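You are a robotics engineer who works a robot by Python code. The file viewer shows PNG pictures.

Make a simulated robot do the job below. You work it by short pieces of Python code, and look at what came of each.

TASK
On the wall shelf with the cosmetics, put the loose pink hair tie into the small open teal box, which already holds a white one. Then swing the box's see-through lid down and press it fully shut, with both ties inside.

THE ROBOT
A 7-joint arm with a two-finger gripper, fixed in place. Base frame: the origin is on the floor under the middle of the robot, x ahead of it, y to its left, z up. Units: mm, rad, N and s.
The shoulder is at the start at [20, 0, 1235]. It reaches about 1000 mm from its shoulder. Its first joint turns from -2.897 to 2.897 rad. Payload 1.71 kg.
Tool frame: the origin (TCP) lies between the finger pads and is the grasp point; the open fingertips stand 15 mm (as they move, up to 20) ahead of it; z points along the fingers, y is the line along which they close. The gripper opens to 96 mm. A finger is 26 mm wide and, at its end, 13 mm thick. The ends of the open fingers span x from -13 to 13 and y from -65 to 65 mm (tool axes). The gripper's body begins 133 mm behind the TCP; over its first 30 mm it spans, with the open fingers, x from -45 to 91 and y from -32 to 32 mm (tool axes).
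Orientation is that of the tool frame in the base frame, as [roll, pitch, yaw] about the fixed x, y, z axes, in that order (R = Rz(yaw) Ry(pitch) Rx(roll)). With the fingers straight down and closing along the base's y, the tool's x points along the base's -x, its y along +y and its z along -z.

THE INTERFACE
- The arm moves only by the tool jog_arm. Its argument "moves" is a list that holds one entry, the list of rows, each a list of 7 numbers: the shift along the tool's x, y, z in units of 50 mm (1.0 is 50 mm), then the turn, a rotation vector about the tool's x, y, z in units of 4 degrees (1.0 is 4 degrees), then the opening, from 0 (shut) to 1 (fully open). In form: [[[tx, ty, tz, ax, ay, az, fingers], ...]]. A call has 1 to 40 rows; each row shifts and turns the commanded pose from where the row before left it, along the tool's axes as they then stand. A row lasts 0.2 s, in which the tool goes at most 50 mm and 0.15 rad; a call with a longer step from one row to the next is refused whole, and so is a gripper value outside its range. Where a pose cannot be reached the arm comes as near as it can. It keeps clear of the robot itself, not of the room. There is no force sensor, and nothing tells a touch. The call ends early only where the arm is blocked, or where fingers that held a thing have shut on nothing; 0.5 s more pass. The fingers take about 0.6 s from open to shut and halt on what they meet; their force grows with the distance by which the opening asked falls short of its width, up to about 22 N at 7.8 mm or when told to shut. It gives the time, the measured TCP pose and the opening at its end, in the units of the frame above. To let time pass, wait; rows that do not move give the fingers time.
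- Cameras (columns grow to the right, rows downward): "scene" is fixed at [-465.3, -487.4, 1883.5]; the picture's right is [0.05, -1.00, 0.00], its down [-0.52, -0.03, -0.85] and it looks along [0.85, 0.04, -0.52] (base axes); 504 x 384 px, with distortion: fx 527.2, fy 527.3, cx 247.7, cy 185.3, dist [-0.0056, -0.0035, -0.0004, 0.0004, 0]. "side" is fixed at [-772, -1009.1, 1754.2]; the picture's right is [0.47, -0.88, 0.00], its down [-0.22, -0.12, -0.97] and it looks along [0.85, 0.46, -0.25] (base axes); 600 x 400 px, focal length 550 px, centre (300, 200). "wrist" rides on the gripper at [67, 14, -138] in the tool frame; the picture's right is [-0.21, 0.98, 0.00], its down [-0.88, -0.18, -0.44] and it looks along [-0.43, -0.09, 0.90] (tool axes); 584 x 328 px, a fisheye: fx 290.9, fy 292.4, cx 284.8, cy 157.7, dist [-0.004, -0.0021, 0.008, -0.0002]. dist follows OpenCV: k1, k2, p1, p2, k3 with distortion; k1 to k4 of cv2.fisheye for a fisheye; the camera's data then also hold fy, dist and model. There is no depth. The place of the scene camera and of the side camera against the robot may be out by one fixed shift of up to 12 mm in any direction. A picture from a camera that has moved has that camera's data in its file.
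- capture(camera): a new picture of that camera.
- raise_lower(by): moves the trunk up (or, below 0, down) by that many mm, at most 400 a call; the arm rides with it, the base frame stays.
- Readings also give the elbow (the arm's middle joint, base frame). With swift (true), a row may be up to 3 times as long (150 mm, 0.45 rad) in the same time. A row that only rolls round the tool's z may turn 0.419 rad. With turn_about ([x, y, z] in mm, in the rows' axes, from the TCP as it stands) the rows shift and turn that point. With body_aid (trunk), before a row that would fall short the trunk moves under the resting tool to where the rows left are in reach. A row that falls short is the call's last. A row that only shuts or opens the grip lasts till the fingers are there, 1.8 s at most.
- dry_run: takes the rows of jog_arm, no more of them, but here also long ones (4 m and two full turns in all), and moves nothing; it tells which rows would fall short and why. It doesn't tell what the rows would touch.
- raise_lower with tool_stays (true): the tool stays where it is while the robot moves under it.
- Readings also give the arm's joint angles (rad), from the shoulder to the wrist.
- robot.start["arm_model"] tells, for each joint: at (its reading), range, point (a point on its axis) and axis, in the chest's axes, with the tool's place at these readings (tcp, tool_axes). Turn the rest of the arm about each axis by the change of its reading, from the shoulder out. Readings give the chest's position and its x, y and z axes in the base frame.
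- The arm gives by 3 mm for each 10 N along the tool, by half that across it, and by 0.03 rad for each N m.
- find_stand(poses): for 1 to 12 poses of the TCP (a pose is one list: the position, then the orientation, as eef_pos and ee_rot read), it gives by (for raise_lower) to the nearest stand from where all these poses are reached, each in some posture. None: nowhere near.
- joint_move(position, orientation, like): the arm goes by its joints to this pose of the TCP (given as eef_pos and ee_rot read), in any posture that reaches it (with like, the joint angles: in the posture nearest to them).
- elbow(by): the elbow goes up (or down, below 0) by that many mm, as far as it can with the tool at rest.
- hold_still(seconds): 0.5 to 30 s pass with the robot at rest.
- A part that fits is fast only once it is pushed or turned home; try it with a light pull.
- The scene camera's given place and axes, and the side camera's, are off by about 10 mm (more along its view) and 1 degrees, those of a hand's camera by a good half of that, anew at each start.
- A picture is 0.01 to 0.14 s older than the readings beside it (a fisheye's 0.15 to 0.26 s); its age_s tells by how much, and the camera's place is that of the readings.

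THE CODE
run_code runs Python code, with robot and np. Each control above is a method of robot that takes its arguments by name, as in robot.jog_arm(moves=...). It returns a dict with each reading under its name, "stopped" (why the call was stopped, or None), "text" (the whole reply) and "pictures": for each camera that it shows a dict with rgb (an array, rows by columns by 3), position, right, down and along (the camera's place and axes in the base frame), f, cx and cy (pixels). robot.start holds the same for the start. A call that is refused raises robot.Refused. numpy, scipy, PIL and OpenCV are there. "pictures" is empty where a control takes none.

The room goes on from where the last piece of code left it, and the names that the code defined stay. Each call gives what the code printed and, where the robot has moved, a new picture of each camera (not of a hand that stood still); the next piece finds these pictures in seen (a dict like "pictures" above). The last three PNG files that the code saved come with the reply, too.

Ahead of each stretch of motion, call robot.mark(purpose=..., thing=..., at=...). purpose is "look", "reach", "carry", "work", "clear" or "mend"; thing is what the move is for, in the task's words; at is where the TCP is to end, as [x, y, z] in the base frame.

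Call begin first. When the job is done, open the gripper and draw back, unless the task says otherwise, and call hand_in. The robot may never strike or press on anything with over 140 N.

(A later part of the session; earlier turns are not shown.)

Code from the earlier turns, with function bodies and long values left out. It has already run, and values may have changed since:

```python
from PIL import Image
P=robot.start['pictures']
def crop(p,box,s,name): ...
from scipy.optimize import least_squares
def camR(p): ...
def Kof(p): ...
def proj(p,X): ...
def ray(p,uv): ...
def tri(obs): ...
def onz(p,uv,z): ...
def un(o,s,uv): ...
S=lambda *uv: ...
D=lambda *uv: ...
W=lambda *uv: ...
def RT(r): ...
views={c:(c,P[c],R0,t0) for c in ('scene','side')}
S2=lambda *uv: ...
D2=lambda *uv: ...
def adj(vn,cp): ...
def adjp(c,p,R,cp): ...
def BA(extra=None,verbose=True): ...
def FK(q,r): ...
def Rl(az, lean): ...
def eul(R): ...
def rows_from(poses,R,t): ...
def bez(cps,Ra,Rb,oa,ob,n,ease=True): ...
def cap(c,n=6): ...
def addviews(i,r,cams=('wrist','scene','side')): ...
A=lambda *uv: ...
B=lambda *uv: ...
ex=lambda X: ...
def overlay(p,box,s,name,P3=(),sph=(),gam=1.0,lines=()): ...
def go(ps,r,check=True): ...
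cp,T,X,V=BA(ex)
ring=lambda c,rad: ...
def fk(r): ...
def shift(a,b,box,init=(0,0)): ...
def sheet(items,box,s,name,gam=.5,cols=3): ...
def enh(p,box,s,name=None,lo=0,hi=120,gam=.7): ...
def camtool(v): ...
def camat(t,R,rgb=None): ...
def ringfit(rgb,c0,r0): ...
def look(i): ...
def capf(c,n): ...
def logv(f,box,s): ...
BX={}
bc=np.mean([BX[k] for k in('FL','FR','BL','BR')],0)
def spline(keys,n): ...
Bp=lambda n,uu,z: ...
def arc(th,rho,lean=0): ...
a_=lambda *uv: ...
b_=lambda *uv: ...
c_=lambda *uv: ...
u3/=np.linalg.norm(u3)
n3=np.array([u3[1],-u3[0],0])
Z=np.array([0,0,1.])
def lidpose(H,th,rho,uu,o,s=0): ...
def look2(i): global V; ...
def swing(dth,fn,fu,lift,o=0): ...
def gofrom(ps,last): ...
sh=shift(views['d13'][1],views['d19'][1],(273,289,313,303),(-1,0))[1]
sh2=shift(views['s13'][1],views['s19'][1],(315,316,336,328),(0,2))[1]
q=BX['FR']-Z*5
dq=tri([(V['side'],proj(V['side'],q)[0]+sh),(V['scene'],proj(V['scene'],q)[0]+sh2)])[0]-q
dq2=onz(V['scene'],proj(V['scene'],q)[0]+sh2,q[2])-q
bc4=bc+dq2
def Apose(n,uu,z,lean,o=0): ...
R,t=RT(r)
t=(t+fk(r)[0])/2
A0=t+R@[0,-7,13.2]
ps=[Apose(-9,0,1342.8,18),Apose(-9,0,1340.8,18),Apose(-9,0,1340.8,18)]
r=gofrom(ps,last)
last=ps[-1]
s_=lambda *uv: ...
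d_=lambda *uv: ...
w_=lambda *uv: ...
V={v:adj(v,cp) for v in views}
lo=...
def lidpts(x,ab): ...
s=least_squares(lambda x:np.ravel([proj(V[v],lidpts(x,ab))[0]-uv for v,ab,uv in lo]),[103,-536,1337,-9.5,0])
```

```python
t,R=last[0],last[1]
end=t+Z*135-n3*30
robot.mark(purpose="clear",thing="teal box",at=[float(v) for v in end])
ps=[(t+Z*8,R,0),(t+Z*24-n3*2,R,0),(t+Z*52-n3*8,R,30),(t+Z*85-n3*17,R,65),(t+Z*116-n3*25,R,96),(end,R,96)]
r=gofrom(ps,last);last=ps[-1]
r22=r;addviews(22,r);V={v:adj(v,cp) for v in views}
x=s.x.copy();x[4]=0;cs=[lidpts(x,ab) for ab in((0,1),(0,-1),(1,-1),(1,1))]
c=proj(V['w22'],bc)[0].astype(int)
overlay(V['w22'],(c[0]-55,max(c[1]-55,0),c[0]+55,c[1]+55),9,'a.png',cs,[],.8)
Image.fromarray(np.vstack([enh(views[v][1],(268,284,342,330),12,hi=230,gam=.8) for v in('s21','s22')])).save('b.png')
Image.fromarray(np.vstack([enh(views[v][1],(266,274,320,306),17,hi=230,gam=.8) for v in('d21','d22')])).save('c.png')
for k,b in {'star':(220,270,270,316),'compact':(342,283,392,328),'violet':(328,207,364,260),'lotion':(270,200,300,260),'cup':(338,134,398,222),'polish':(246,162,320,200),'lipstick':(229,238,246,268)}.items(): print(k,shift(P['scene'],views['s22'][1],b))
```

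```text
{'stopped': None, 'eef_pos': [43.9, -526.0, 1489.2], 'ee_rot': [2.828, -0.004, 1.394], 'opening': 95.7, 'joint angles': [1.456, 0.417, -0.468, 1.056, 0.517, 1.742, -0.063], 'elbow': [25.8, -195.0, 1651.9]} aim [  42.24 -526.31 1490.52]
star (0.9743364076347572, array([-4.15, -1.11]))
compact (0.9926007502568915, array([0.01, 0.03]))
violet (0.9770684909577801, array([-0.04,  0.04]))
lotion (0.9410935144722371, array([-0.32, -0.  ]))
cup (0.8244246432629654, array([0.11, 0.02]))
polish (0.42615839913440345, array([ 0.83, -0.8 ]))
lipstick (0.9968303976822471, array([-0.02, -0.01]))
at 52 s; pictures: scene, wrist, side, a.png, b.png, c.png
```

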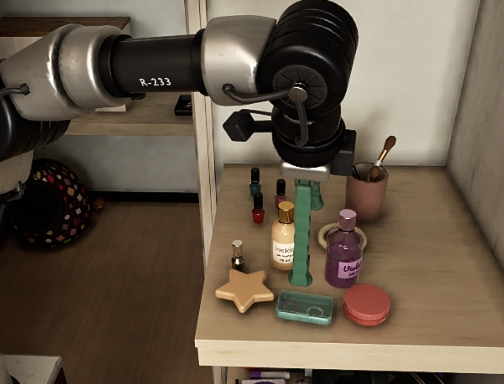

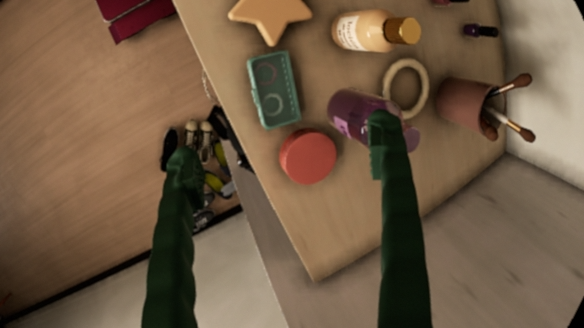

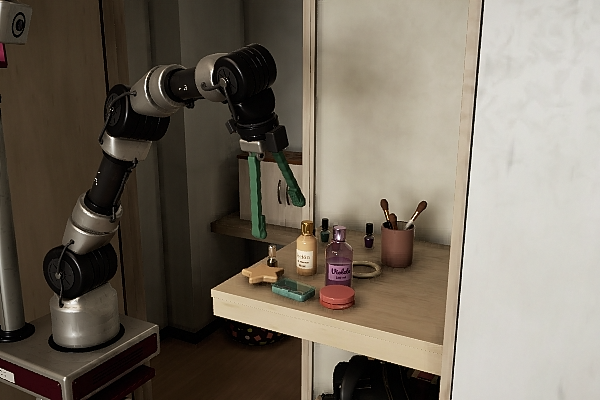

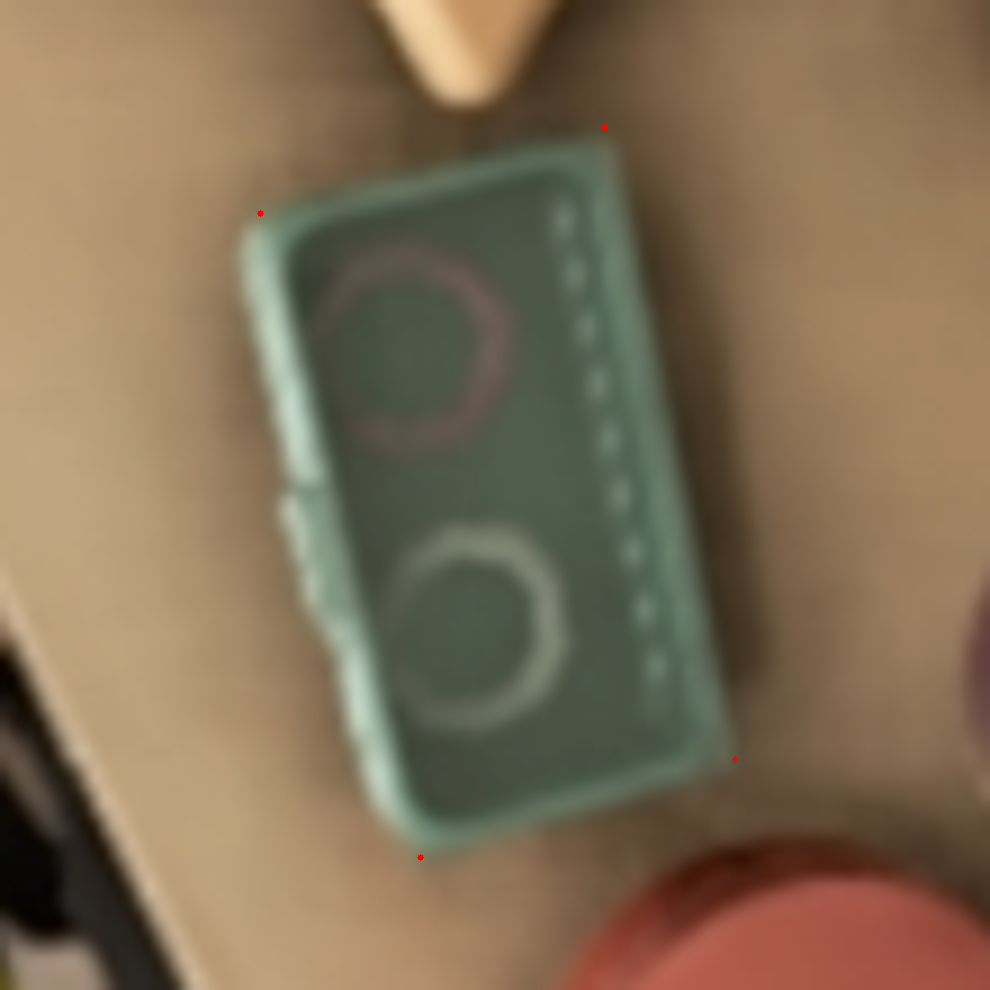

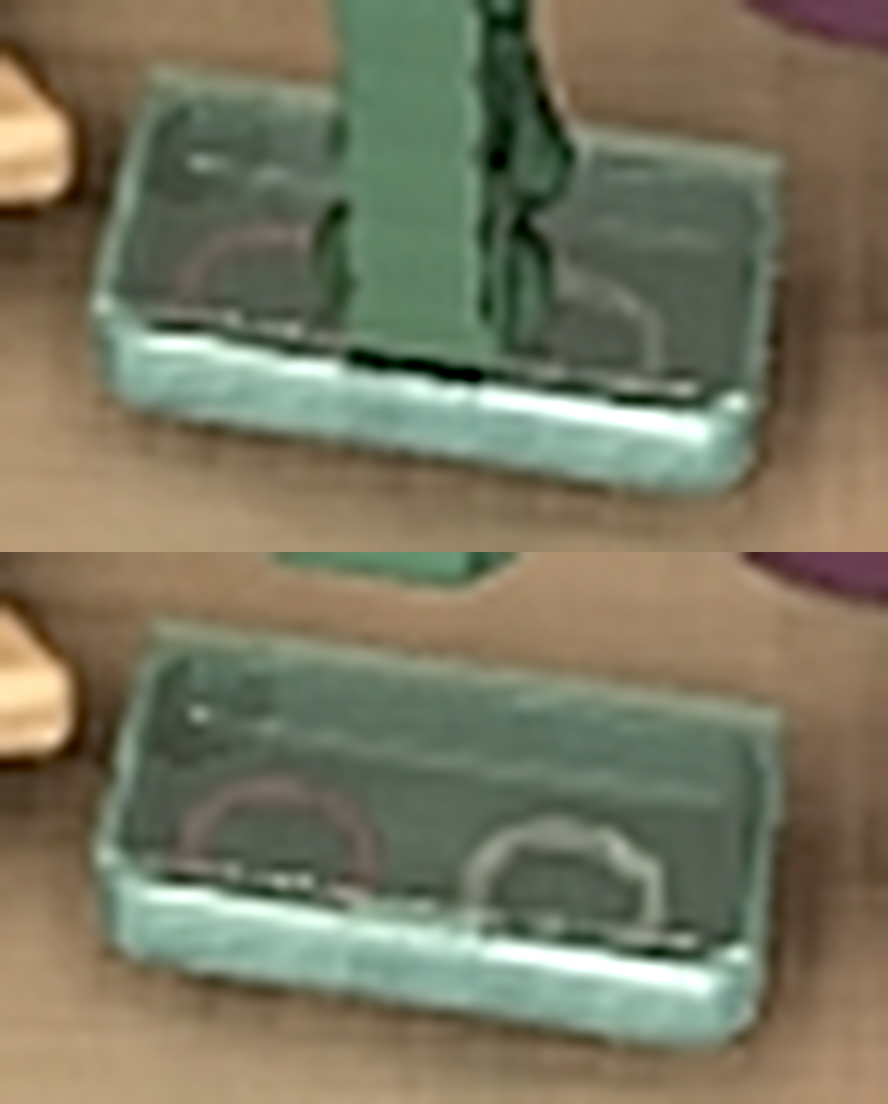

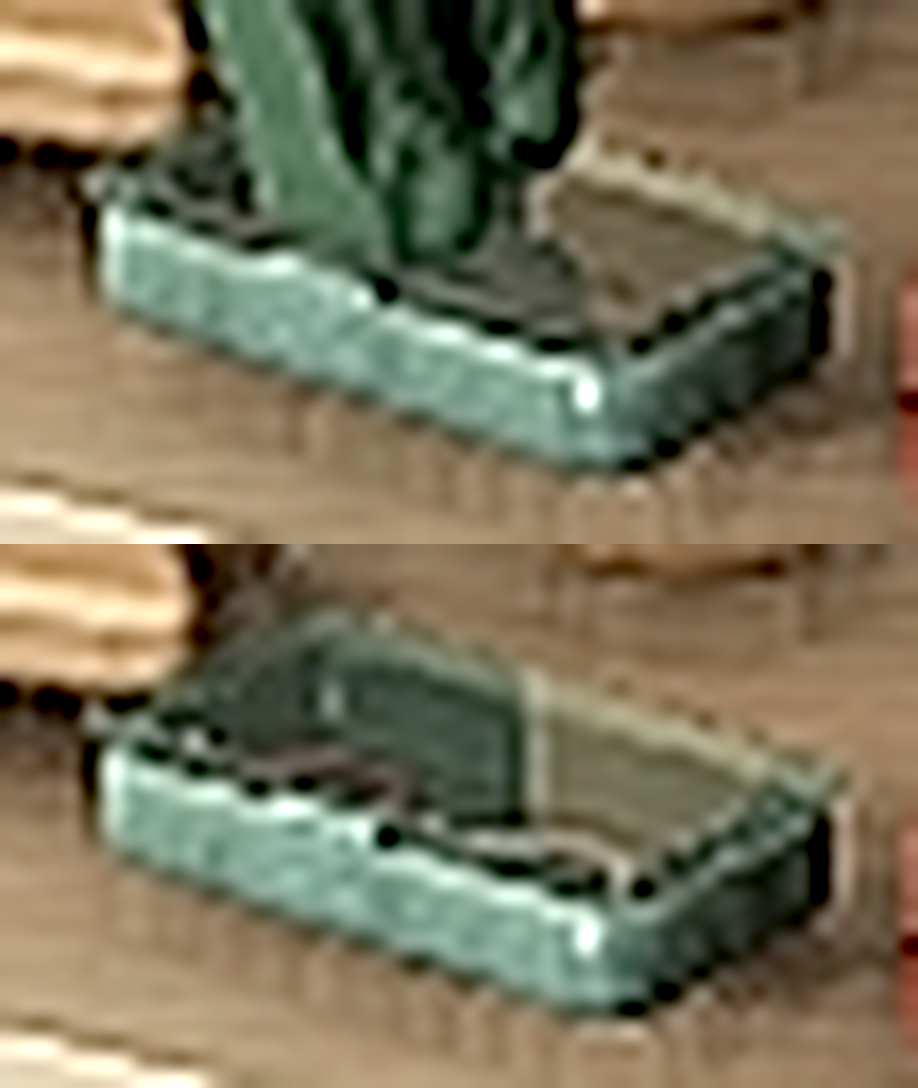

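Request:
hand_in()

```text
Handed in.
```

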